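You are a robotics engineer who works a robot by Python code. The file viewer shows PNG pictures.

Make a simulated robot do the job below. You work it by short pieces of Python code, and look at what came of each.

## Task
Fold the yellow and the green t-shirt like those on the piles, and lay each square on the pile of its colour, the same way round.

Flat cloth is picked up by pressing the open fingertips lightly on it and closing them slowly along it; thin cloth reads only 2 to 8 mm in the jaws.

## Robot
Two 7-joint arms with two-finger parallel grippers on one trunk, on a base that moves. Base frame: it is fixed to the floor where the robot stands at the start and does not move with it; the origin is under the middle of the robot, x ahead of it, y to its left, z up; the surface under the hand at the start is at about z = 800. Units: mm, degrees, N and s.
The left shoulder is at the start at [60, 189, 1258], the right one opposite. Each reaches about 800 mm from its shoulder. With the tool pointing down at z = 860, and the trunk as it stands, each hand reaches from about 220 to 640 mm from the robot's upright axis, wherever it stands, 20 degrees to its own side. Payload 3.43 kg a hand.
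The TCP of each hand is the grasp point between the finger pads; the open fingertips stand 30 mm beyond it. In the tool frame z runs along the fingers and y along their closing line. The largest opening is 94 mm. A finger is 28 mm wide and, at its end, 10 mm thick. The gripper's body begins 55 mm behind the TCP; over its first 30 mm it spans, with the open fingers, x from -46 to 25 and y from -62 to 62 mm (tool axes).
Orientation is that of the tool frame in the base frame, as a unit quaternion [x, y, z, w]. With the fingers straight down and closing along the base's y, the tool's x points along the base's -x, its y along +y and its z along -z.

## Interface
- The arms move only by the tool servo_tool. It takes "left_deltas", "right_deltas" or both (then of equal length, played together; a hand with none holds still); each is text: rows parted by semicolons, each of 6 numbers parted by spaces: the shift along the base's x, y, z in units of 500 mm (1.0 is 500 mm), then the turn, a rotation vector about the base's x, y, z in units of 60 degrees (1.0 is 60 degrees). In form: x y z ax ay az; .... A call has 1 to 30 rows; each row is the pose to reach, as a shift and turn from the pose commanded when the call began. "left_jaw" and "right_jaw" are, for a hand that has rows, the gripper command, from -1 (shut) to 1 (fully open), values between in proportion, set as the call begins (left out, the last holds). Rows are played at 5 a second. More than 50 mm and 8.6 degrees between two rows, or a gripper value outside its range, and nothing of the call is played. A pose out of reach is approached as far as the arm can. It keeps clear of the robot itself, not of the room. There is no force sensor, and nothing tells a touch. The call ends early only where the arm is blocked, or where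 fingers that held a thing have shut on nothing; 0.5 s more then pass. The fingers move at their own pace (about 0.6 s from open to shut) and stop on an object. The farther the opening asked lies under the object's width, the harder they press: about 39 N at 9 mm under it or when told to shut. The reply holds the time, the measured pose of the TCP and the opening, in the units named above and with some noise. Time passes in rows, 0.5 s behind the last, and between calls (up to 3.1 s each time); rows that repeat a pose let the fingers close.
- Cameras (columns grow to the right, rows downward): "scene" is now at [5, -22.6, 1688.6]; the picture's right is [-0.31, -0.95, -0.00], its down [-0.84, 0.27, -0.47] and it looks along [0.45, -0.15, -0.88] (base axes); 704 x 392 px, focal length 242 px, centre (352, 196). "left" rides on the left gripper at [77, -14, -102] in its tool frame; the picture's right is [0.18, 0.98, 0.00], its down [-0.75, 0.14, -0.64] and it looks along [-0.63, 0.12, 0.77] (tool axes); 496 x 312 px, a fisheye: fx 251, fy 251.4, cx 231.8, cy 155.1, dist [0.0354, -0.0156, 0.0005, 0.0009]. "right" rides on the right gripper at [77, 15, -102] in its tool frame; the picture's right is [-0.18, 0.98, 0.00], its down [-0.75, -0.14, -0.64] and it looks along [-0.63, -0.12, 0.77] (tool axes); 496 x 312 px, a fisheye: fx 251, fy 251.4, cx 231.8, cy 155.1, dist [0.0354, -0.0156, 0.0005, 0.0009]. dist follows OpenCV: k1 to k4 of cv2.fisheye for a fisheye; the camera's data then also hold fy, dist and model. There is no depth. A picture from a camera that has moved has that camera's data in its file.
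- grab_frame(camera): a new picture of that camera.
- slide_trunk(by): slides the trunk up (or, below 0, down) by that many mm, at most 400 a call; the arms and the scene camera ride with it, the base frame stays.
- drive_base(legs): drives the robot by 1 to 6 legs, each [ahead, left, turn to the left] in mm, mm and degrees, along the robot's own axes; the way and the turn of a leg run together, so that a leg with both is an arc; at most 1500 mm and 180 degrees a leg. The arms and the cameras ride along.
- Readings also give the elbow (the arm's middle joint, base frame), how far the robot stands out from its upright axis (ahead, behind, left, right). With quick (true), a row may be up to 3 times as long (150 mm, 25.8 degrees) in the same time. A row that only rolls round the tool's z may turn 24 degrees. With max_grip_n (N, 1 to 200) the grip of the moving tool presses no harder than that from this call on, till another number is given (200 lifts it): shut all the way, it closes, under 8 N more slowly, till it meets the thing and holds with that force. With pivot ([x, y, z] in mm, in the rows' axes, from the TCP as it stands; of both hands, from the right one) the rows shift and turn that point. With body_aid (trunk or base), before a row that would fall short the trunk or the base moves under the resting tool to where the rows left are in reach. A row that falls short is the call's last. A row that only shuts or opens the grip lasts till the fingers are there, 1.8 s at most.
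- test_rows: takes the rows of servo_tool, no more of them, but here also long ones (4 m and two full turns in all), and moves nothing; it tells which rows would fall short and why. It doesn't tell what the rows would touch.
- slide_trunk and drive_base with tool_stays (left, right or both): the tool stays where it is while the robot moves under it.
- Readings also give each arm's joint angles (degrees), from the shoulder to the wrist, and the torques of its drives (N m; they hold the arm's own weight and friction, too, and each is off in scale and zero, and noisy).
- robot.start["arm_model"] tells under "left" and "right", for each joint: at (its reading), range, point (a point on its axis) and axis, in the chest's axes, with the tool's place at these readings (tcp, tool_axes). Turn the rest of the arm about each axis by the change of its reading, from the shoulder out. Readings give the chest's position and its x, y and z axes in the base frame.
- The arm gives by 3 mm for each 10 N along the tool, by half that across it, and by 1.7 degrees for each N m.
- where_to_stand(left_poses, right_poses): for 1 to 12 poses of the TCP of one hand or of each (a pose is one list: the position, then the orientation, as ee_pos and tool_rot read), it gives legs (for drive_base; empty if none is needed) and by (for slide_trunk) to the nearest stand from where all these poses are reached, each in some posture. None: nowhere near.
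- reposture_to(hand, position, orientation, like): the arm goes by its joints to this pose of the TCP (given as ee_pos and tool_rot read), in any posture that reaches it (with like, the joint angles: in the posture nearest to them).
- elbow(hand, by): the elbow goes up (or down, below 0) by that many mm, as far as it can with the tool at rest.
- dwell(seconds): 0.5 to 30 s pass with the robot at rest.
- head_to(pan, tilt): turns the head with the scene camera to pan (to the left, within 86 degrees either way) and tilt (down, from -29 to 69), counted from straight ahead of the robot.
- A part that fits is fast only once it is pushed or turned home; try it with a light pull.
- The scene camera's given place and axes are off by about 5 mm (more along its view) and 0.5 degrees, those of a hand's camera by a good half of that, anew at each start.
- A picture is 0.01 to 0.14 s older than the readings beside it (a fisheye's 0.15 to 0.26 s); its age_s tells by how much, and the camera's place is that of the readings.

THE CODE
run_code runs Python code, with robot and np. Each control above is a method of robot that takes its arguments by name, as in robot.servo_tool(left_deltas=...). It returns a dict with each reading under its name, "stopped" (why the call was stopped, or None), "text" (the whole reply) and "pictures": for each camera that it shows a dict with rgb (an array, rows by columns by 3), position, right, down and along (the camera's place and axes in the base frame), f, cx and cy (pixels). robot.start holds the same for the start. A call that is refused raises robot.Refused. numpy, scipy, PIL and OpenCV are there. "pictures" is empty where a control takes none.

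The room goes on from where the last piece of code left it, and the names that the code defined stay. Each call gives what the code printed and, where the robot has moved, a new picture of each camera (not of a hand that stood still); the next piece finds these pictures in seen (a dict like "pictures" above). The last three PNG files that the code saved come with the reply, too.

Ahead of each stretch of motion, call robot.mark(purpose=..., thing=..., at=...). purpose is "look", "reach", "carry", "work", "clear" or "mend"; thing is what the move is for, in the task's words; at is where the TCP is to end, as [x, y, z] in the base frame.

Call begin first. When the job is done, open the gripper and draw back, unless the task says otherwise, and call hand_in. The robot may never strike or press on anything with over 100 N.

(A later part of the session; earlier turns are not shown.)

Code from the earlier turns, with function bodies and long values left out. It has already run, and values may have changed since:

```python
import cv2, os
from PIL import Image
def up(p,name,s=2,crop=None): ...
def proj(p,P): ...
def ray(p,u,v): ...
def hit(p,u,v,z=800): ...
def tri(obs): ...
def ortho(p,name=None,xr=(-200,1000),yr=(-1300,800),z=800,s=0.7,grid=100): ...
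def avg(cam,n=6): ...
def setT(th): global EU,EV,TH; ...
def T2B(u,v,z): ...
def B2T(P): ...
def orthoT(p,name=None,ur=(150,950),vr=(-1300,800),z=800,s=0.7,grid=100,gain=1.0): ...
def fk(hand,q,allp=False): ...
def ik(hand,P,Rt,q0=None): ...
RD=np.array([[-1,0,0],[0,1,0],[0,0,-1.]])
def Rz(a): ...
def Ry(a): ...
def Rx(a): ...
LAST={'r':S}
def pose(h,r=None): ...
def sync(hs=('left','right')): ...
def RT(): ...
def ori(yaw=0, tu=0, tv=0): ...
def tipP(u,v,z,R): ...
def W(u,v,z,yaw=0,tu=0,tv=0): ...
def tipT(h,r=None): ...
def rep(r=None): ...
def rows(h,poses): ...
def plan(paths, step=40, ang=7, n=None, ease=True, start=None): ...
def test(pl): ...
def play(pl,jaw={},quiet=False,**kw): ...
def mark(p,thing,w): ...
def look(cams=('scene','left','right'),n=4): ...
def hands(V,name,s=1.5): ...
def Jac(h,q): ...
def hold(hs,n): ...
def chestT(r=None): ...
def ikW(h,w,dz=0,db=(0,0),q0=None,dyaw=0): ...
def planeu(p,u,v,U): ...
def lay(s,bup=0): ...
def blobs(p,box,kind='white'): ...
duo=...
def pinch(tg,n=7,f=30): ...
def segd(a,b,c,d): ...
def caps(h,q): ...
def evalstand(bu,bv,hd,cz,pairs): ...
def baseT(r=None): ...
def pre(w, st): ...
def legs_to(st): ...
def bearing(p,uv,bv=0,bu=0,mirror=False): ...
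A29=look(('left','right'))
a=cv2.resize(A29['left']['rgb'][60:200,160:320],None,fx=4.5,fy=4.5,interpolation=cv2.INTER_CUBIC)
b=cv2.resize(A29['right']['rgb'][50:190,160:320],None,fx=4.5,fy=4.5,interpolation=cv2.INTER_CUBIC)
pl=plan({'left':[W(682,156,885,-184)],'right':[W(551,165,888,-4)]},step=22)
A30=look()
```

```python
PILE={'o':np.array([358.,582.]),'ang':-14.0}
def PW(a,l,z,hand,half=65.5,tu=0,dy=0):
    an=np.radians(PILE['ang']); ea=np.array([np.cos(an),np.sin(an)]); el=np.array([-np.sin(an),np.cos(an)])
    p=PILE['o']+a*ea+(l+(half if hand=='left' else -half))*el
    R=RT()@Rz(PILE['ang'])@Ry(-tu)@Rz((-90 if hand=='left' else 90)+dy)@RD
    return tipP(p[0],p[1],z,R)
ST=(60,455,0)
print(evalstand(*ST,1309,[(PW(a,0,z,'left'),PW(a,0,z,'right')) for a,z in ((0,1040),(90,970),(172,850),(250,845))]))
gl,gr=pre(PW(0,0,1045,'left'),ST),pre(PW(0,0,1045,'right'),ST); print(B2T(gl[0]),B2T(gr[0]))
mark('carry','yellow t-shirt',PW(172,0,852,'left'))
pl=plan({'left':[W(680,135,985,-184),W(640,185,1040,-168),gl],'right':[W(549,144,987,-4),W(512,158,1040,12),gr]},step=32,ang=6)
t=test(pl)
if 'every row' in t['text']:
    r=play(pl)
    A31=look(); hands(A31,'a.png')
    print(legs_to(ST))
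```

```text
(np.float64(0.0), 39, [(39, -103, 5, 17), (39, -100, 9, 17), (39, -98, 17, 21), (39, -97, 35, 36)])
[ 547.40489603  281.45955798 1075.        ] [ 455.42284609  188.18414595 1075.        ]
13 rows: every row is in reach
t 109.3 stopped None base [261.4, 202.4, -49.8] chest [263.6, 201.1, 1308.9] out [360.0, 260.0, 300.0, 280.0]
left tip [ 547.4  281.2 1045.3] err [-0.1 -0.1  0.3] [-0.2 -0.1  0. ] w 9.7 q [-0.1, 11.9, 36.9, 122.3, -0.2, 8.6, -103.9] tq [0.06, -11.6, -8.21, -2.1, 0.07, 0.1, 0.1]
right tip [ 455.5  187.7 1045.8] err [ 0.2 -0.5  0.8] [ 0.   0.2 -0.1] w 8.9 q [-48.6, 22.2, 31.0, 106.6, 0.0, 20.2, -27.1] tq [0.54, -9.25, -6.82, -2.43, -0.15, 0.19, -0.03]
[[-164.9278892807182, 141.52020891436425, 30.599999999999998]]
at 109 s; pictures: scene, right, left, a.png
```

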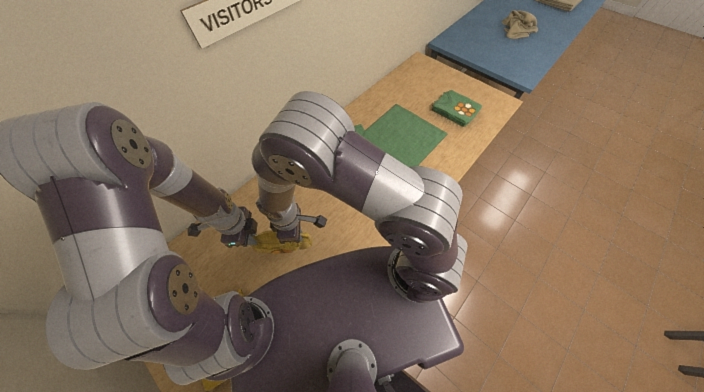

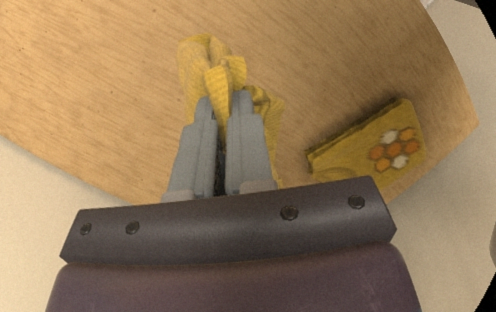

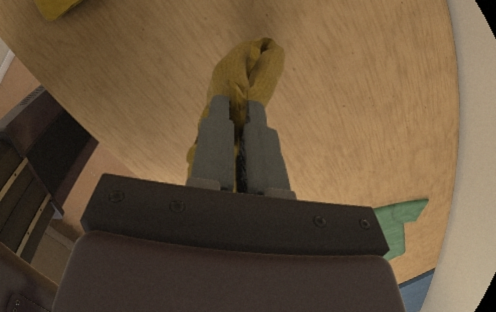

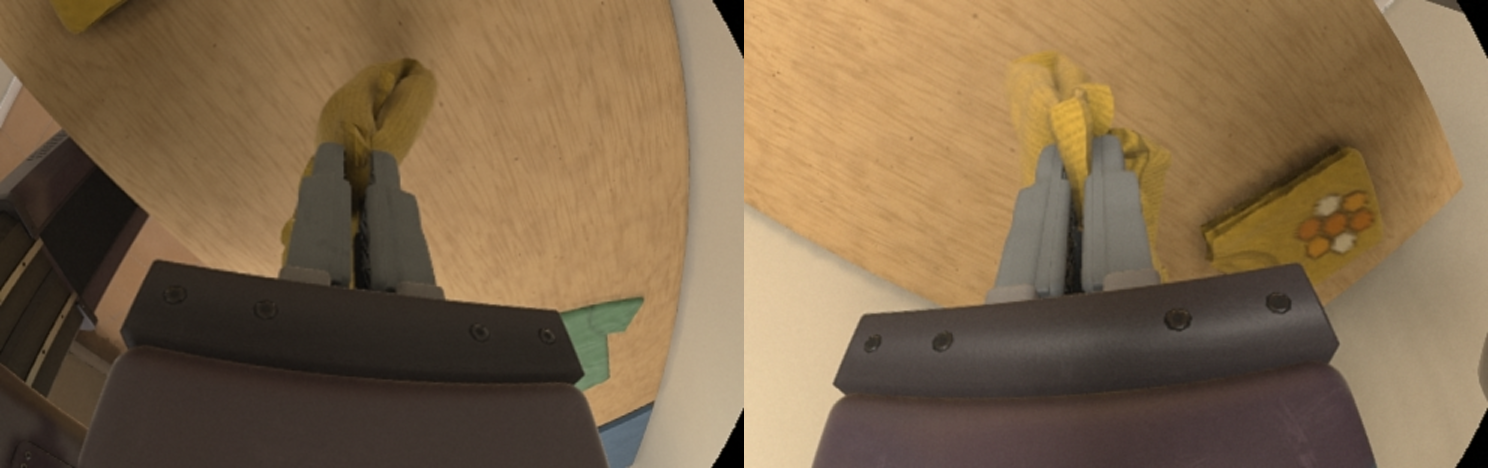

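```python
r=robot.drive_base(legs=legs_to(ST)); LAST['r']=r; sync(); rep(); print(baseT())
pl=plan({h:[PW(4,0,1028,h)] for h in ('left','right')},step=12,ease=False)
r=play(pl)
A32=look()
hands(A32,'a.png')
duo(A32,'b.png',(460,560),(460,560),z=830,half=170,gl=1.3,gr=1.2)
orthoT(A32['scene'],'c.png',ur=(250,700),vr=(350,800),s=2,z=830,grid=20,gain=1.3)
```

```text
t 114.4 stopped None base [209.4, 408.5, -20.3] chest [210.2, 410.3, 1308.8] out [360.0, 260.0, 300.0, 280.0]
left tip [ 379.2  638.8 1045.5] err [0. 0. 0.] [0. 0. 0.] w 9.7 q [-0.1, 11.9, 36.9, 122.3, 0.0, 8.7, -104.1] tq [-0.4, -11.5, -8.29, -2.33, 0.09, 0.08, 0.06]
right tip [ 344.3  512.4 1045.6] err [0. 0. 0.] [0. 0. 0.] w 8.6 q [-48.7, 22.2, 31.1, 106.7, 0.0, 20.2, -26.9] tq [0.83, -8.96, -6.91, -2.59, -0.07, 0.27, -0.1]
(np.float64(63.410386735017305), np.float64(454.6424230690704), np.float64(-1.1000000000000014))
t 115.3 stopped None base [209.5, 408.5, -20.3] chest [211.3, 409.1, 1308.7] out [360.0, 260.0, 300.0, 280.0]
left tip [ 379.1  644.  1028. ] err [ 1.4 -0.6  0. ] [-0.1 -0.1 -0.3] w 9.7 q [1.3, 14.7, 38.8, 120.8, 0.5, 5.7, -105.1] tq [-0.08, -13.17, -7.66, -1.45, -0.06, -0.1, 0.11]
right tip [ 347.1  516.6 1028.2] err [ 1.2 -1.   0.2] [0.2 0.3 0. ] w 8.6 q [-48.9, 25.1, 32.0, 104.7, 1.0, 18.0, -29.1] tq [-0.13, -9.89, -6.53, -2.22, -0.19, 0.12, -0.03]
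at 115 s; pictures: scene, right, left, a.png, b.png, c.png
```

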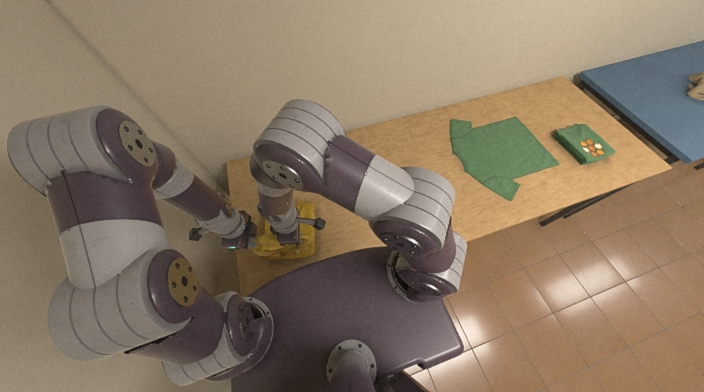

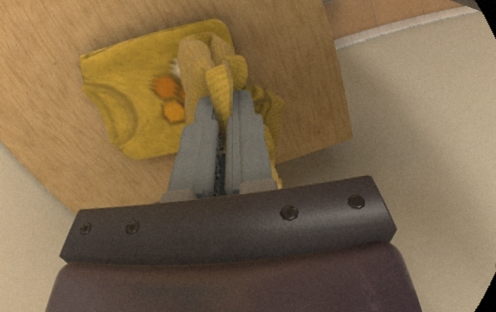

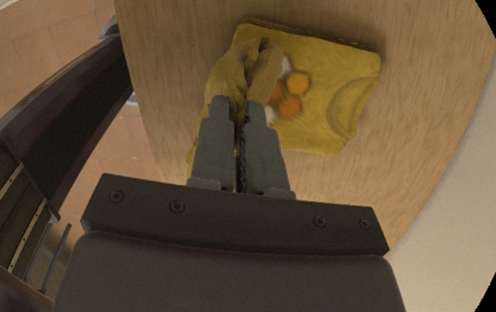

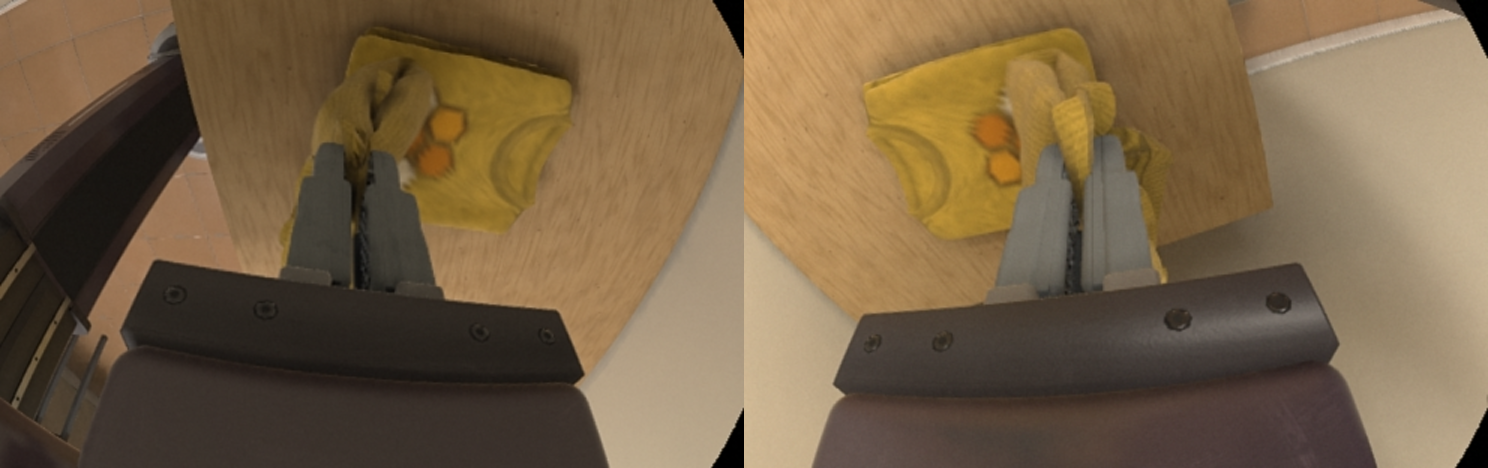

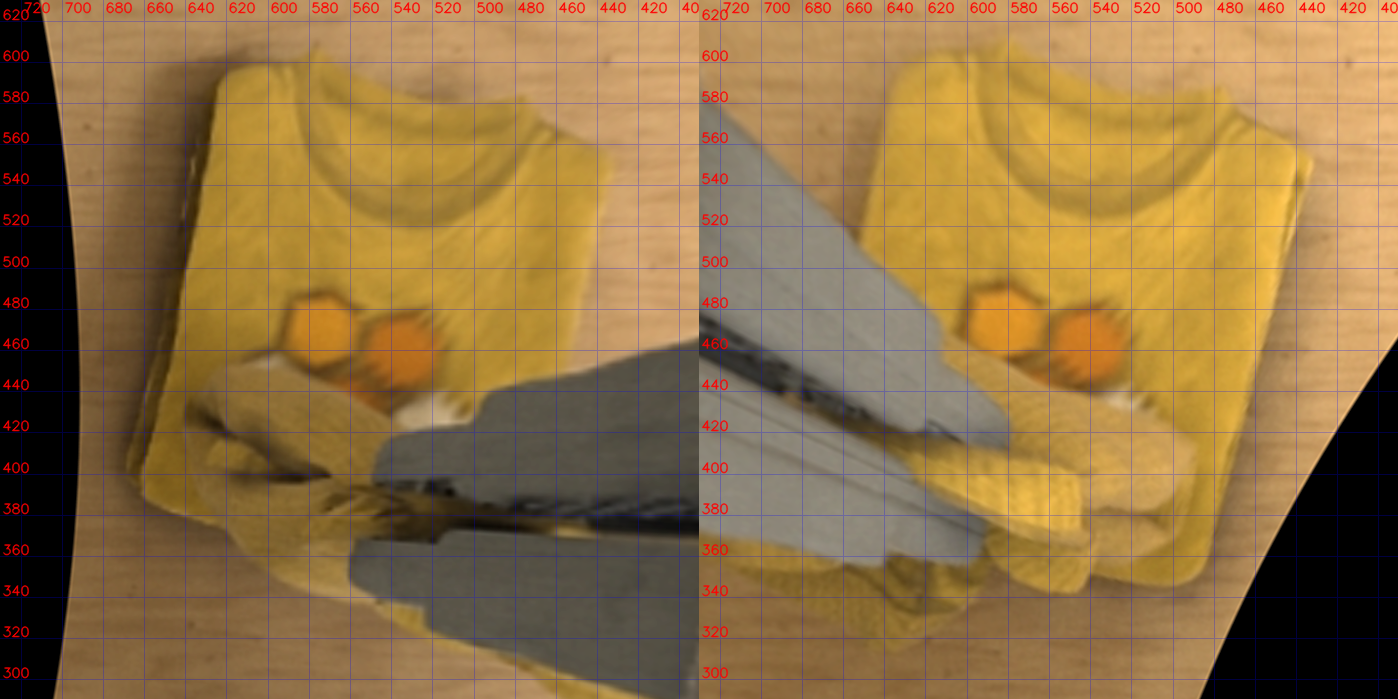

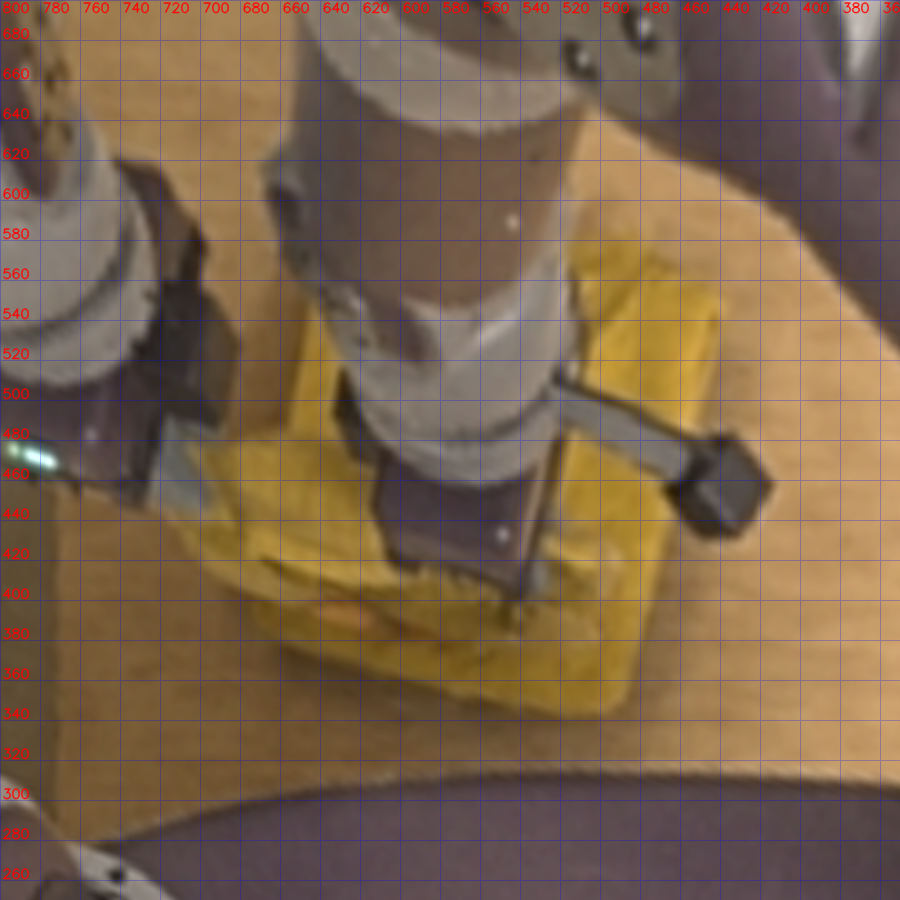

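```python
PILE={'o':np.array([362.,577.]),'ang':-12.5}
def inP(X):
    t=B2T(X); an=np.radians(PILE['ang']); d=t[:2]-PILE['o']
    return np.array([d@[np.cos(an),np.sin(an)],d@[-np.sin(an),np.cos(an)],t[2]]).round(1)
for z in (845,860,875):
    print(z,'L',[inP(hit(A32['left'],*uv,z)) for uv in [(268,39),(283,50),(245,42)]],'R',[inP(hit(A32['right'],*uv,z)) for uv in [(211,36),(181,42),(228,45)]])
print([inP(pose(h)[0]) for h in ('left','right')])
def orthoP(p,name=None,ar=(-60,300),lr=(-160,160),z=830,s=2.1,grid=20,gain=1.0):
    an=np.radians(PILE['ang']); ea=T2B(np.cos(an),np.sin(an),0); el=T2B(-np.sin(an),np.cos(an),0); o=T2B(*PILE['o'],z)
    A,Lm=np.meshgrid(ar[1]-np.arange(int((ar[1]-ar[0])*s))/s,lr[1]-np.arange(int((lr[1]-lr[0])*s))/s,indexing='ij')
    u,v=proj(p,o+A[...,None]*ea+Lm[...,None]*el)
    im=cv2.remap(np.ascontiguousarray(p['rgb']),u.astype(np.float32),v.astype(np.float32),cv2.INTER_CUBIC); im=np.clip(im*gain,0,255).astype(np.uint8); ov=im.copy(); txt=[]
    for x in range(int(np.ceil(ar[0]/grid))*grid,ar[1]+1,grid):
        r_=int(round((ar[1]-x)*s)); cv2.line(ov,(0,r_),(im.shape[1],r_),(0,0,255),1); txt.append((str(x),(2,r_-2)))
    for y in range(int(np.ceil(lr[0]/grid))*grid,lr[1]+1,grid):
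        c=int(round((lr[1]-y)*s)); cv2.line(ov,(c,0),(c,im.shape[0]),(0,0,255),1); txt.append((str(y),(c+2,12)))
    im=cv2.addWeighted(im,0.8,ov,0.2,0)
    for t,xy in txt: cv2.putText(im,t,xy,0,0.4,(255,0,0),1,cv2.LINE_AA)
    if name: Image.fromarray(im).save(name)
    return im
def duoP(V,name,z=830,g=(1.3,1.2),cams=('left','right'),**k):
    Image.fromarray(np.hstack([orthoP(V[c],z=z,gain=gg,**k) for c,gg in zip(cams,g)])).save(name)
duoP(A32,'a.png',z=827)
```

```text
845 L [array([ 46.2,  77.9, 845. ]), array([ 68.2,  67.4, 845. ]), array([ 18.7,  68.9, 845. ])] R [array([ 20.8, -72.4, 845. ]), array([ 59.4, -74.3, 845. ]), array([  2.9, -56.2, 845. ])]
860 L [array([ 43.5,  81.1, 860. ]), array([ 64.5,  71.2, 860. ]), array([ 17.3,  72.5, 860. ])] R [array([ 18.9, -75.6, 860. ]), array([ 55.7, -77.4, 860. ]), array([  1.9, -60.2, 860. ])]
875 L [array([ 40.8,  84.4, 875. ]), array([ 60.8,  74.9, 875. ]), array([ 15.9,  76.2, 875. ])] R [array([ 17.1, -78.8, 875. ]), array([ 52. , -80.4, 875. ]), array([  0.9, -64.1, 875. ])]
[array([   2.2,   69.1, 1058. ]), array([  -1.3,  -62.3, 1058.2])]
at 115 s; pictures: a.png
```

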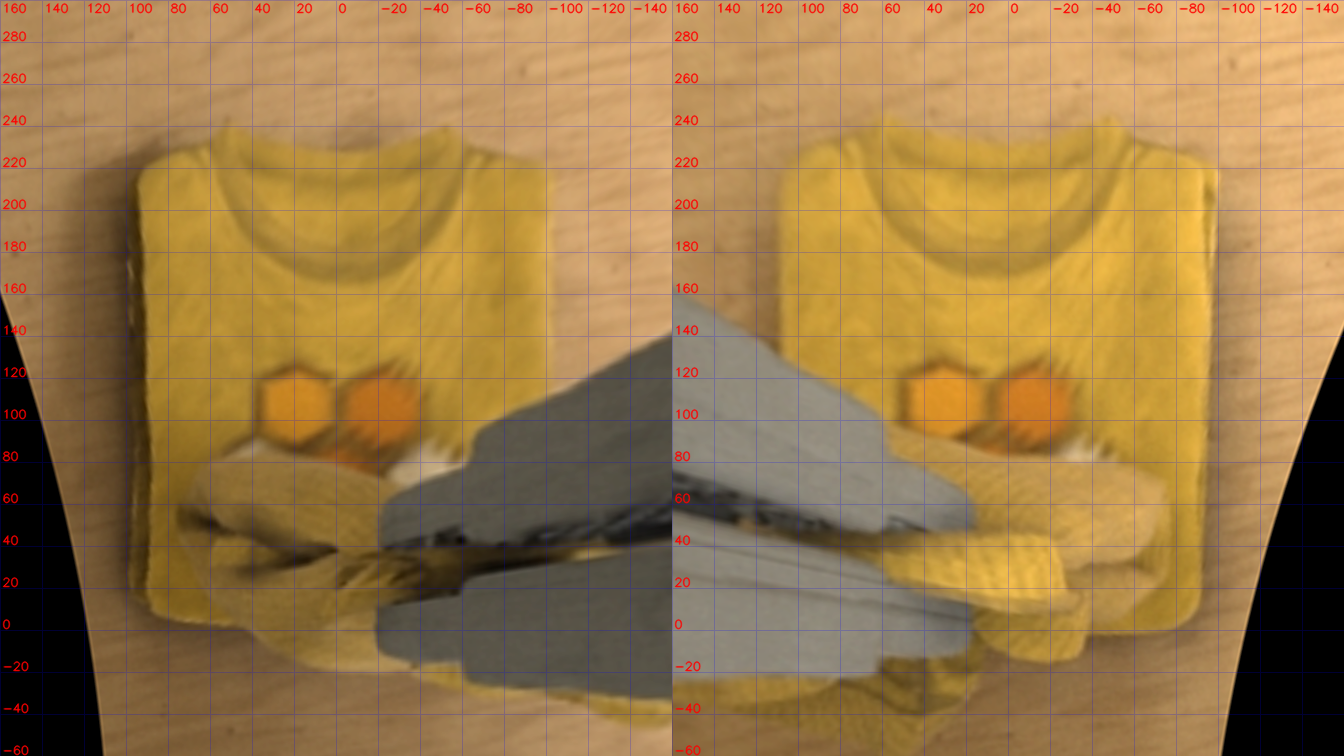

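```python
PILE['o']=PILE['o']+2*np.array([np.sin(np.radians(12.5)),np.cos(np.radians(12.5))])
def both(pts,l=0,**k): return {h:[PW(p[0],l,p[1],h,tu=(p[2] if len(p)>2 else 0),**k) for p in pts] for h in ('left','right')}
pl=plan(both([(-20,1012),(-16,998),(30,994),(88,972),(135,928)]),step=20)
t=test(pl)
if 'every row' in t['text']:
    r=play(pl)
    A33=look()
    hands(A33,'a.png'); duoP(A33,'b.png',z=835)
```

```text
13 rows: every row is in reach
t 120.7 stopped None base [209.4, 408.5, -20.3] chest [212.2, 408.7, 1305.6] out [500.0, 260.0, 270.0, 280.0]
left tip [508.5 612.6 927.4] err [ 0.2 -0.9 -0.6] [-0.3  0.2 -0.1] w 9.7 q [-3.3, 44.6, 34.7, 84.8, 0.8, 15.9, -98.9] tq [-0.26, -19.47, -9.75, -2.94, 0.03, -0.1, 0.08]
right tip [480.5 484.9 928.1] err [ 0.5 -1.   0.1] [0.2 0.2 0. ] w 8.6 q [-32.4, 52.1, 25.9, 80.1, 0.5, 21.9, -46.6] tq [0.41, -12.51, -7.21, -2.86, -0.22, 0.1, -0.03]
at 121 s; pictures: scene, right, left, a.png, b.png
```

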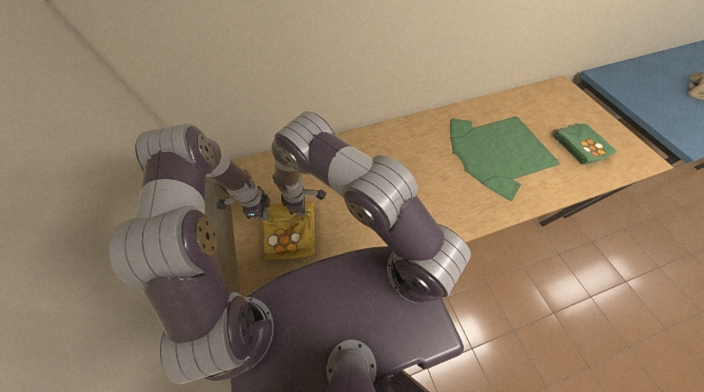

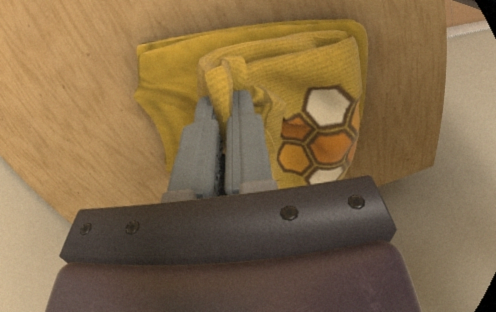

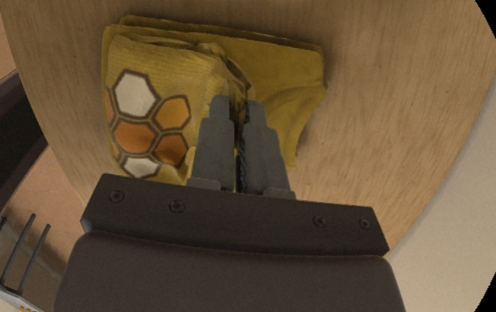

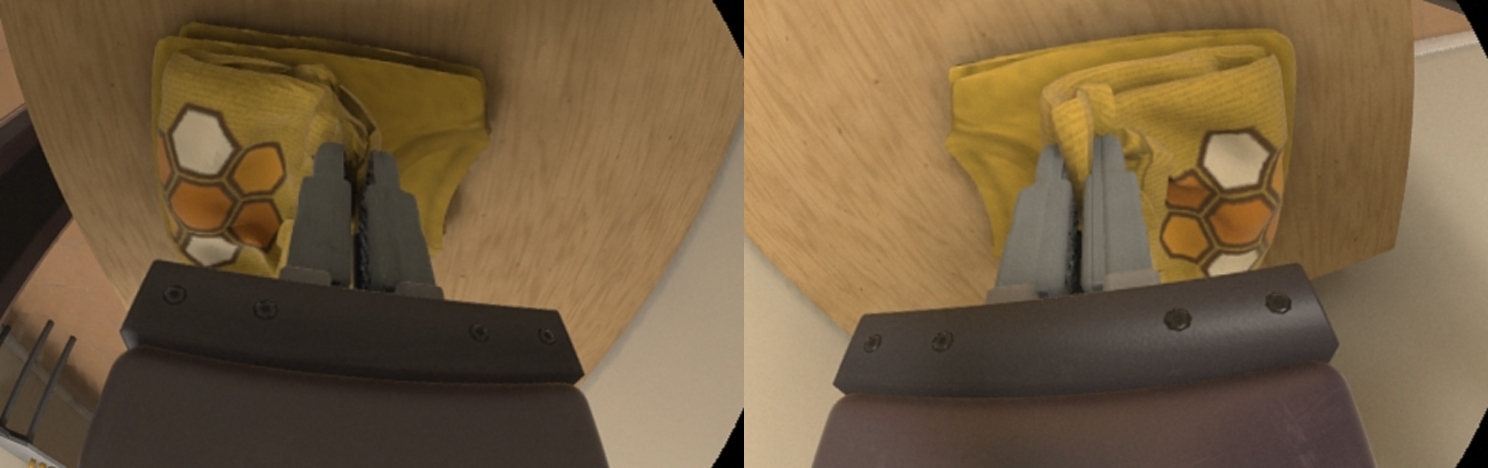

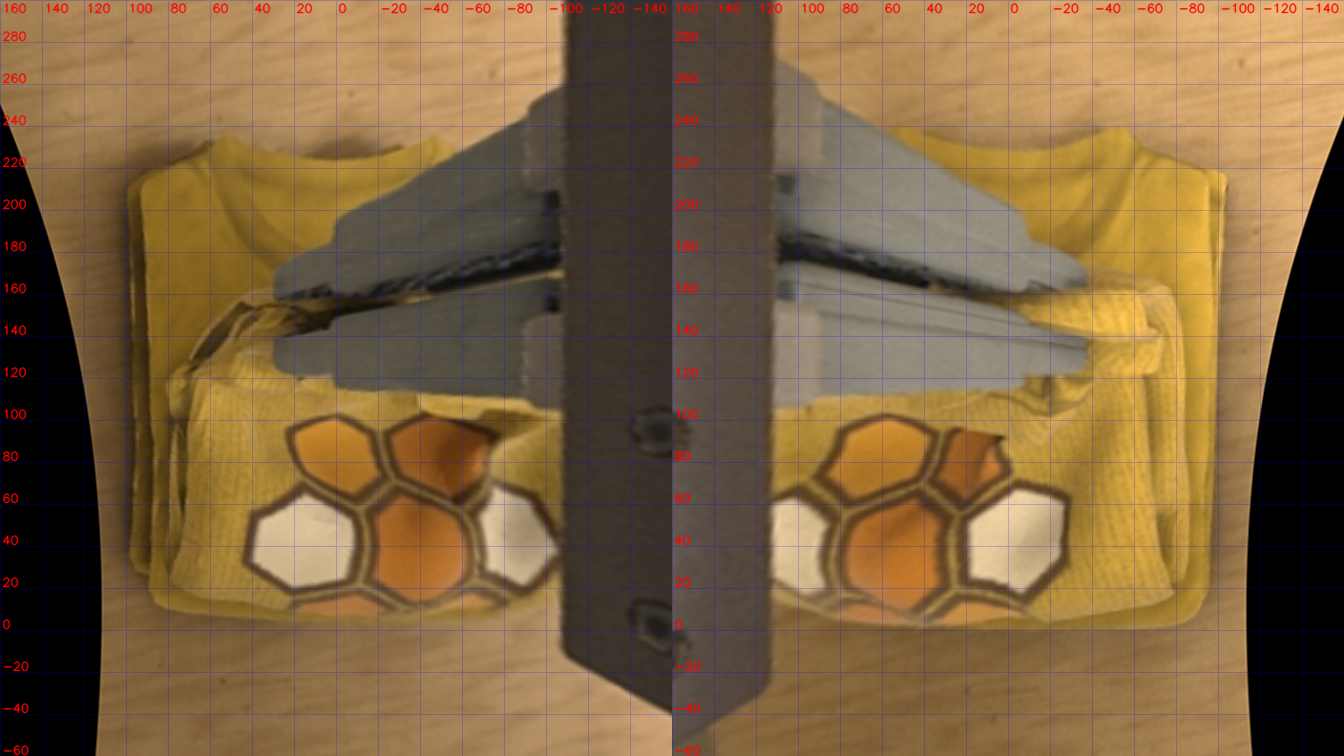

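```python
pl=plan(both([(163,888),(178,856)]),step=18)
r=play(pl)
A34=look()
hands(A34,'a.png'); duoP(A34,'b.png',z=850)
```

```text
t 125.8 stopped None base [209.4, 408.5, -20.3] chest [210.4, 408.8, 1305.6] out [540.0, 260.0, 270.0, 280.0]
left tip [550.8 602.5 857.9] err [ 0.4 -1.8  1.9] [-0.1 -0.1 -0.1] w 9.7 q [-4.3, 63.4, 29.3, 67.1, 0.1, 20.1, -97.4] tq [0.18, -17.83, -7.97, -2.42, 0.02, -0.15, 0.03]
right tip [522.7 476.4 859.9] err [ 0.7 -0.3  3.9] [0.4 0.1 0. ] w 8.6 q [-28.6, 69.4, 21.4, 63.9, 0.7, 25.3, -50.6] tq [1.35, -10.09, -5.22, -1.94, -0.25, 0.05, -0.09]
at 126 s; pictures: scene, right, left, a.png, b.png
```

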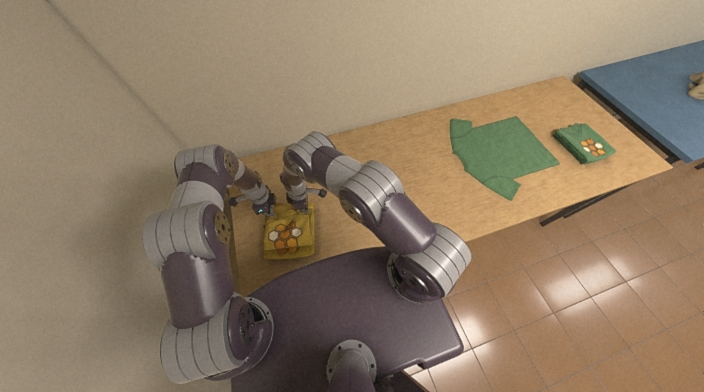

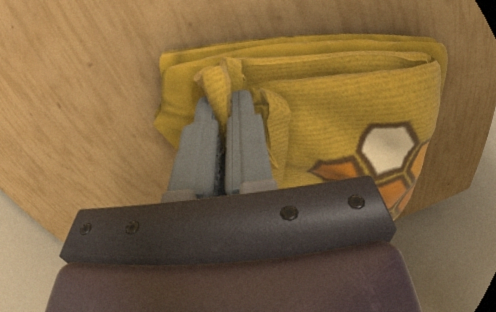

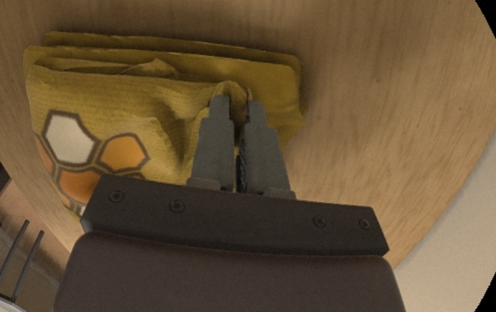

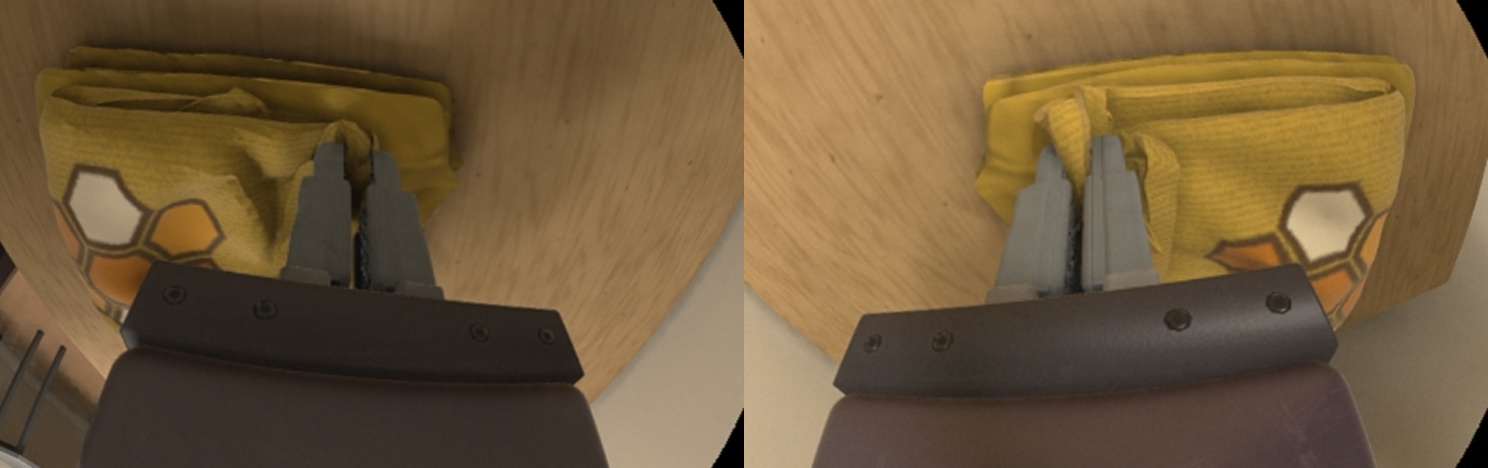

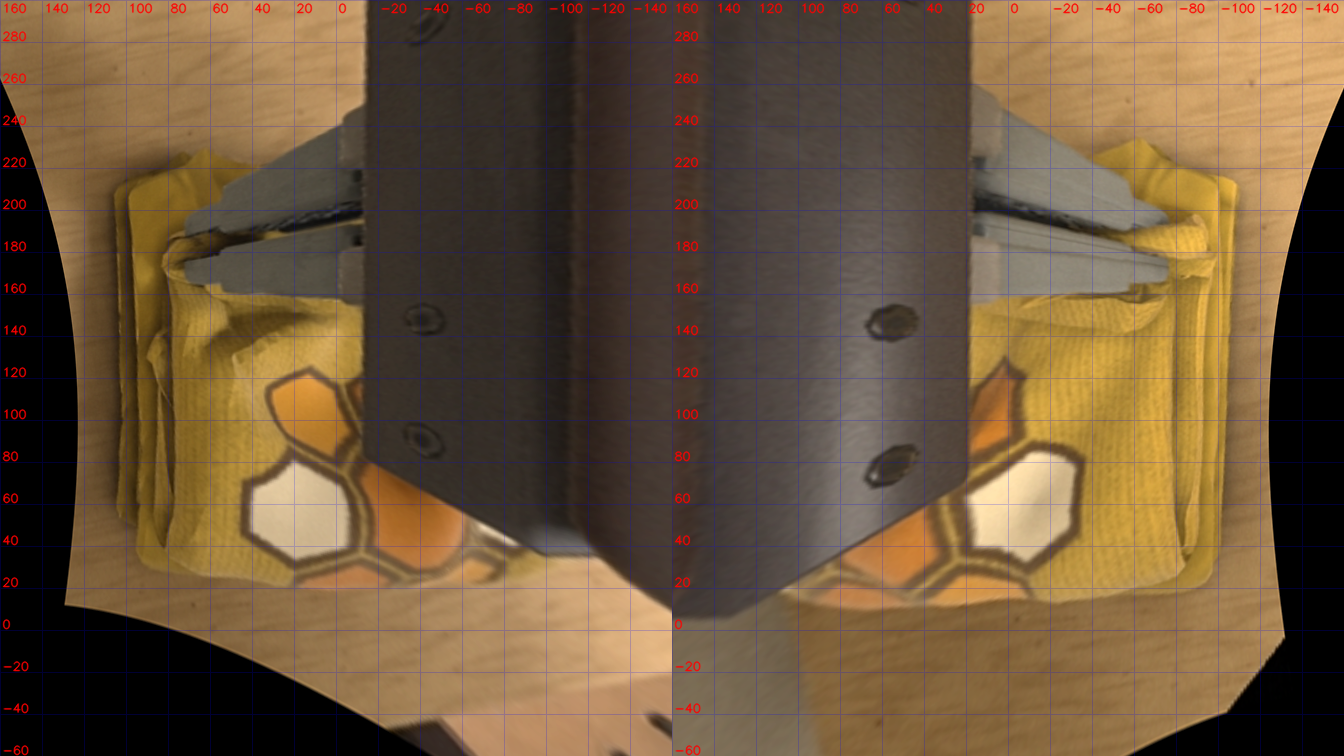

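```python
mark('clear','yellow t-shirt',PW(235,0,864,'left'))
pl=both([(186,863),(203,865),(220,865),(234,864)])
r=play(pl,jaw={'left':46,'right':46},max_grip_n=200)
A35=look()
hands(A35,'a.png'); duoP(A35,'b.png',z=855)
```

```text
t 127.4 stopped None base [209.4, 408.5, -20.3] chest [212.8, 408.5, 1305.7] out [590.0, 260.0, 270.0, 280.0]
left tip [605.5 590.7 863.6] err [ 0.5 -1.4 -0.4] [-0.2  0.2 -0.2] w 45.6 q [-5.1, 71.8, 21.1, 55.4, 0.2, 31.6, -96.8] tq [-0.33, -24.14, -10.16, -3.33, -0.08, -0.08, -0.03]
right tip [577.4 463.5 864.3] err [ 0.7 -0.9  0.3] [0.1 0.1 0. ] w 45.9 q [-24.6, 77.1, 14.6, 53.3, 0.2, 35.0, -54.2] tq [0.27, -15.4, -8.03, -3.51, -0.09, -0.02, 0.08]
at 128 s; pictures: scene, right, left, a.png, b.png
```

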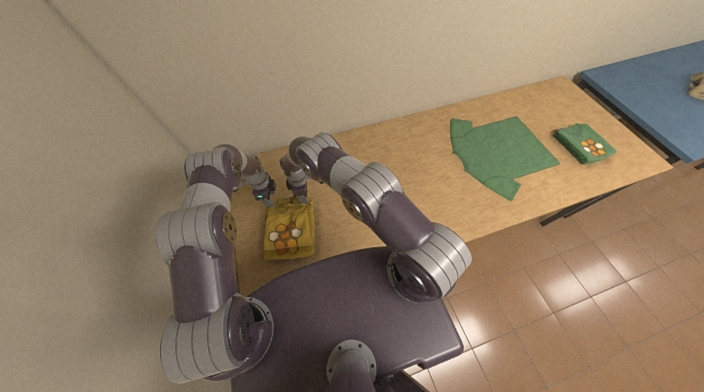

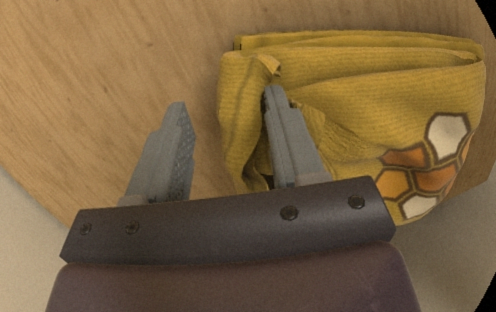

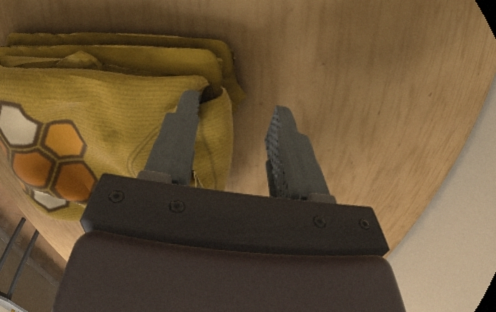

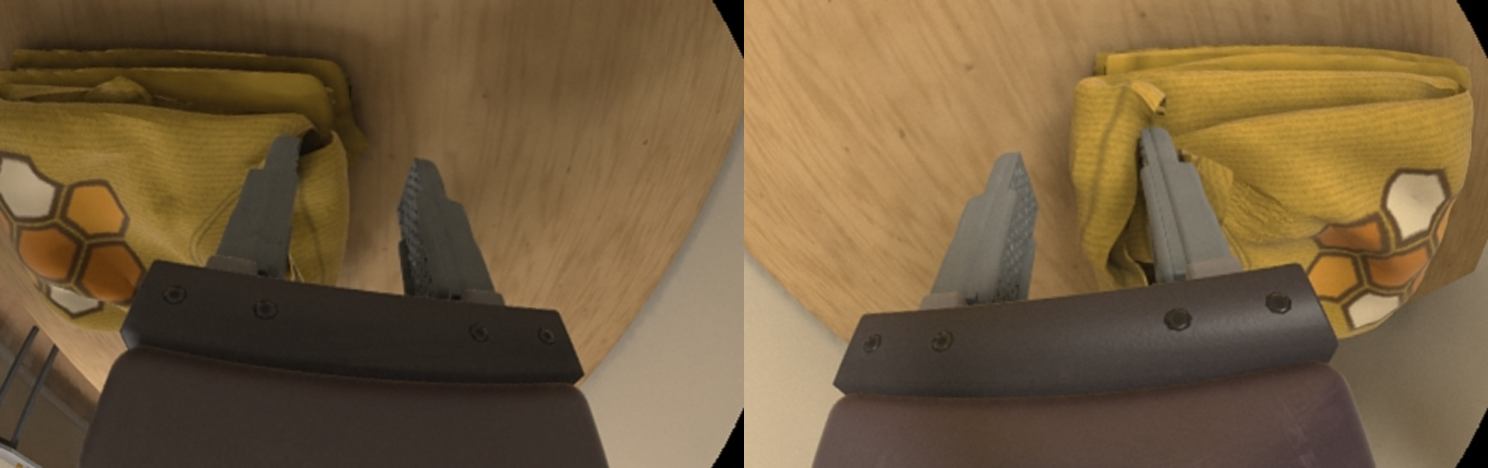

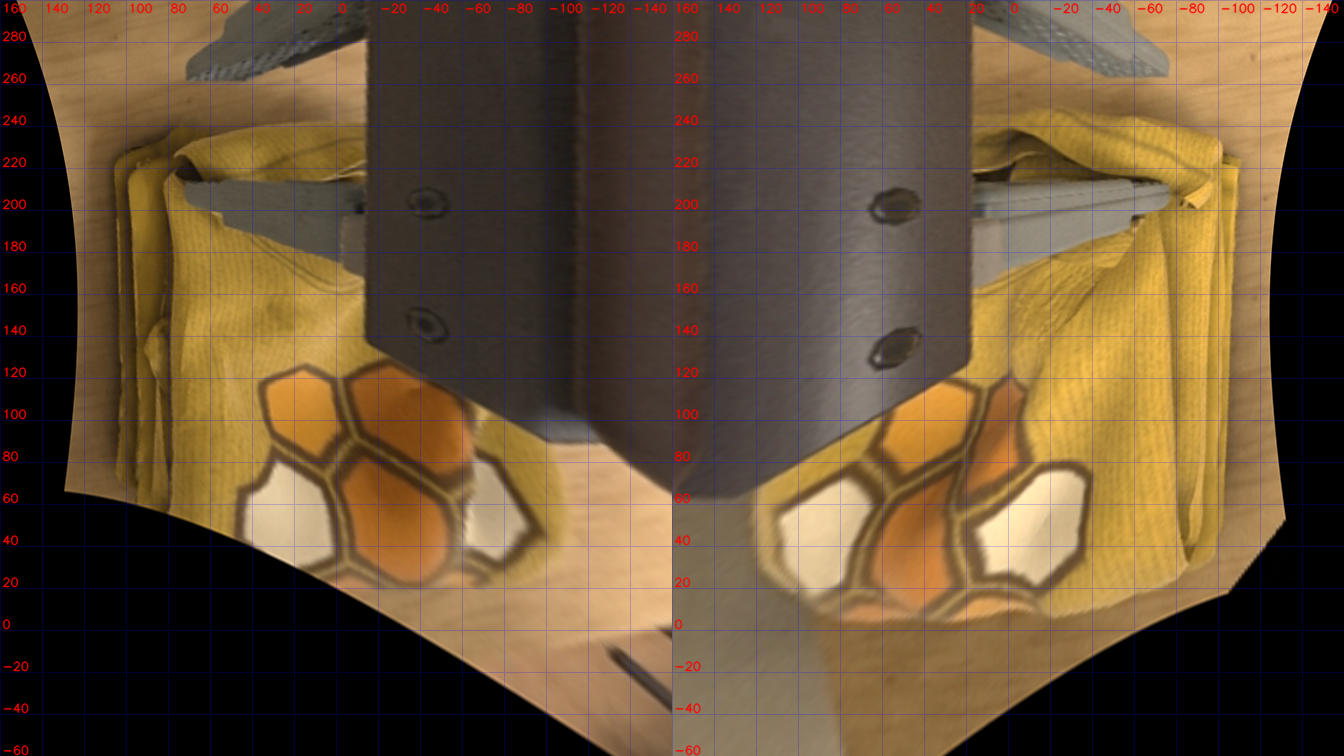

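```python
mark('clear','yellow t-shirt',PW(170,0,990,'left'))
pl=plan({h:[PW(254,0,866,h),PW(262,0,890,h,half=72),PW(170,0,1000,h,half=120)] for h in ('left','right')},step=28)
t=test(pl)
if 'every row' in t['text']:
    r=play(pl)
    A36=look()
    hands(A36,'a.png'); duoP(A36,'b.png',z=860); orthoP(A36['scene'],'c.png',z=855,gain=1.3)
```

```text
9 rows: every row is in reach
t 130.0 stopped None base [209.5, 408.5, -20.3] chest [212.9, 408.5, 1305.6] out [540.0, 260.0, 320.0, 270.0]
left tip [555.3 658.6 999.8] err [ 1.  -0.5 -0.2] [-0.2  0.1 -0.2] w 45.6 q [3.3, 39.8, 28.4, 82.2, 0.3, 29.5, -105.1] tq [-0.32, -20.72, -10.19, -3.23, -0.18, -0.04, -0.01]
right tip [503.3 424.6 999.6] err [ 0.9 -0.4 -0.4] [0.1 0.1 0. ] w 45.9 q [-23.7, 39.6, 25.9, 87.8, 0.3, 26.4, -55.1] tq [0.18, -12.47, -7.57, -2.83, 0.01, 0.05, 0.04]
at 130 s; pictures: scene, right, left, a.png, b.png, c.png
```

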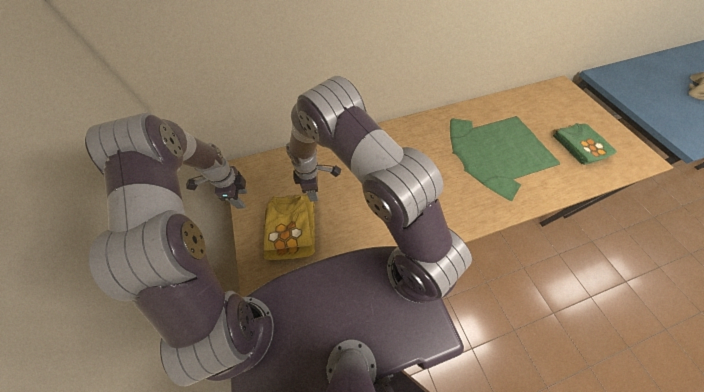

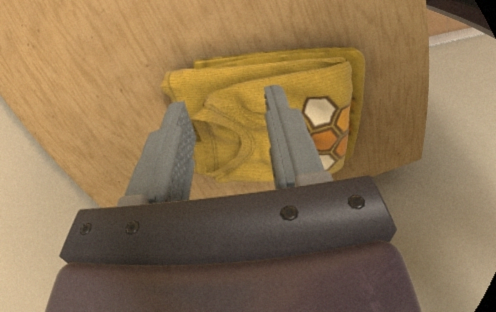

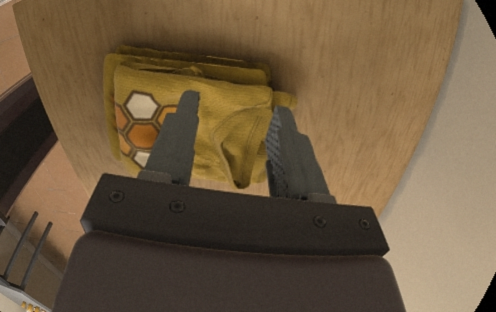

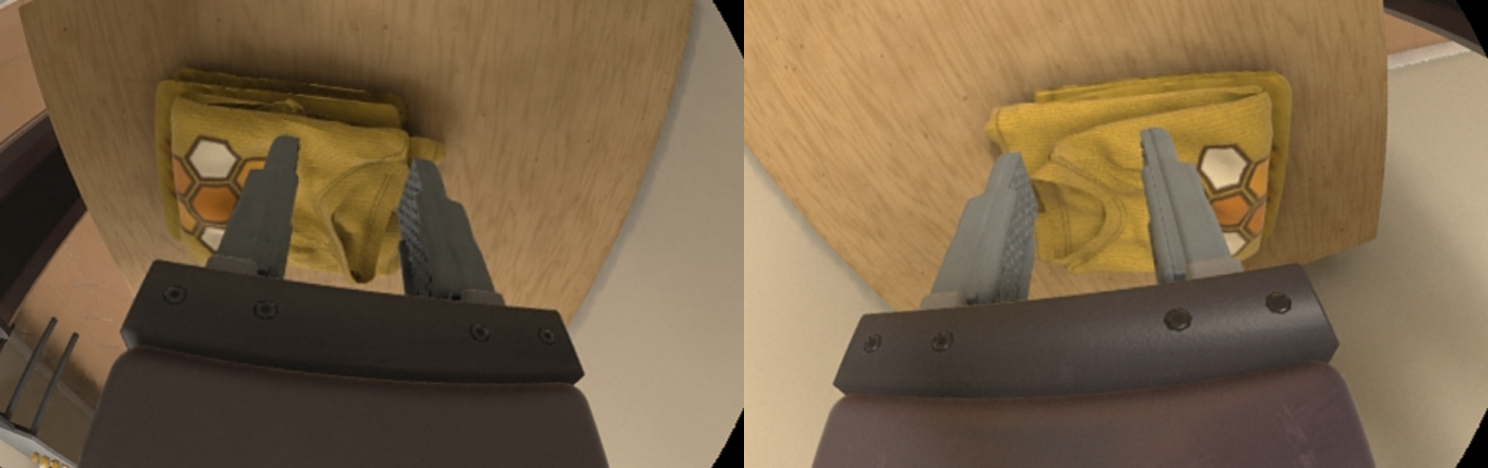

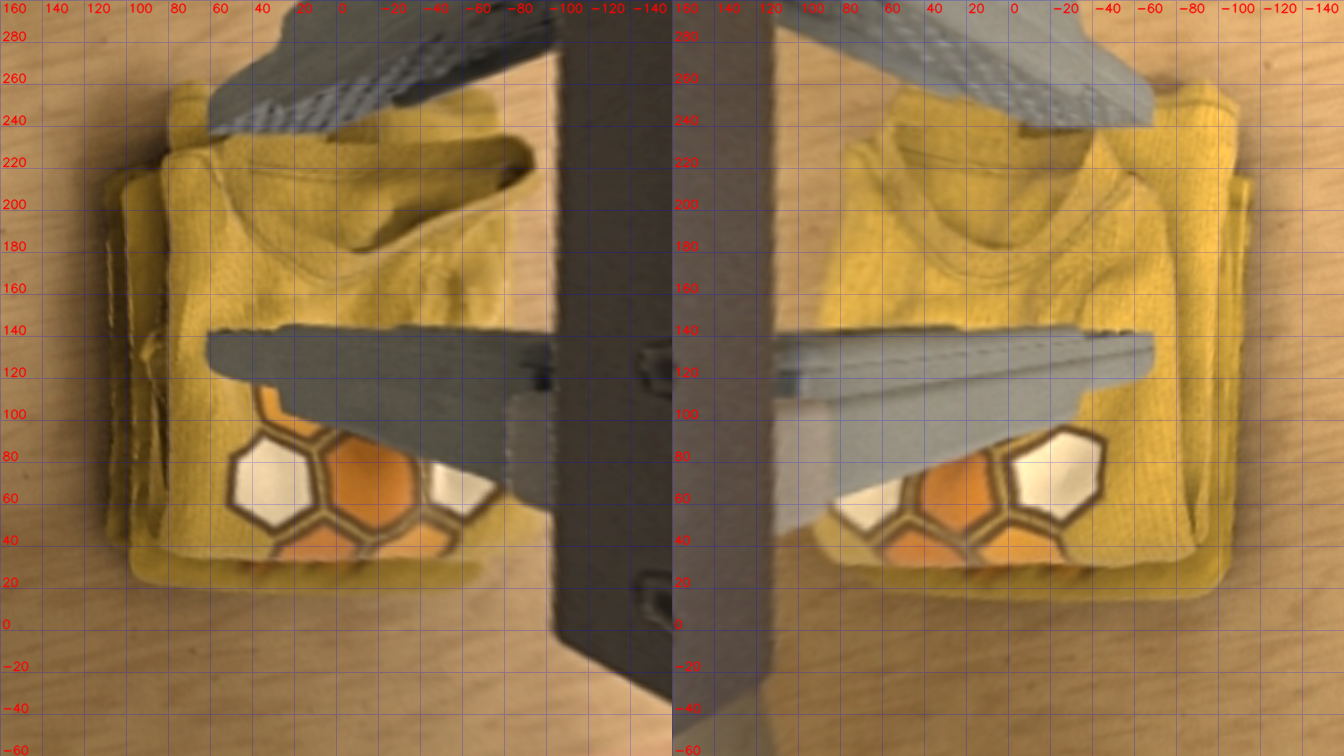

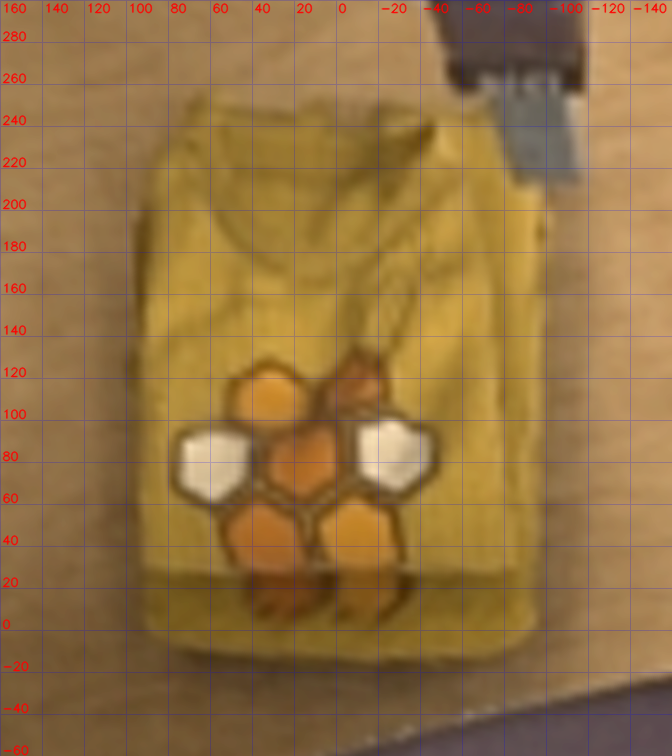

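```python
a=cv2.resize(A36['left']['rgb'][35:200,95:305],None,fx=6,fy=6,interpolation=cv2.INTER_CUBIC); Image.fromarray(np.clip(a*1.5,0,255).astype(np.uint8)).save('a.png')
b=cv2.resize(A36['right']['rgb'][35:200,155:375],None,fx=6,fy=6,interpolation=cv2.INTER_CUBIC); Image.fromarray(np.clip(b*1.3,0,255).astype(np.uint8)).save('b.png')
def Ppt(a,l,z):
    an=np.radians(PILE['ang']); p=PILE['o']+a*np.array([np.cos(an),np.sin(an)])+l*np.array([-np.sin(an),np.cos(an)]); return T2B(p[0],p[1],z)
def triP(V,z,pl_,pr_):
    o=[(V['left'],*map(float,proj(V['left'],Ppt(*pl_,z)))),(V['right'],*map(float,proj(V['right'],Ppt(*pr_,z))))]; X,e=tri(o); return inP(X),np.round(e,1)
print('white L',triP(A36,860,(70,31),(66,68)),'centre',triP(A36,860,(70,-17),(68,22)),'white R',triP(A36,860,(68,-60),(73,-24)))
print('neck R',triP(A36,860,(230,-90),(236,-42)),'front collar low',triP(A36,860,(180,-10),(183,2)),'shoulder L',triP(A36,860,(226,82),(228,76)))
print('pile print',triP(A32,827,(105,19),(108,29)),triP(A32,827,(105,-21),(107,-12)),'pile neck',triP(A32,827,(243,52),(243,60)),triP(A32,827,(239,-55),(244,-47)))
```

```text
white L (array([ 75.6,  44.8, 883.2]), array([1.8, 1.8])) centre (array([ 76.9,   2. , 884.5]), array([0.9, 0.9])) white R (array([ 77.7, -38. , 882.7]), array([2.2, 2.2]))
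neck R (array([224.6, -59.4, 889.8]), array([2.5, 2.5])) front collar low (array([180.8,  -4. , 868.1]), array([1.4, 1.4])) shoulder L (array([228.1,  80. , 855.7]), array([1., 1.]))
pile print (array([102.4,  23.1, 838.3]), array([1.3, 1.3])) (array([102.3, -16.1, 837.3]), array([0.8, 0.8])) pile neck (array([236. ,  54.6, 836. ]), array([0.1, 0.1])) (array([234.1, -50. , 836.7]), array([1.9, 1.9]))
at 130 s; pictures: a.png, b.png
```

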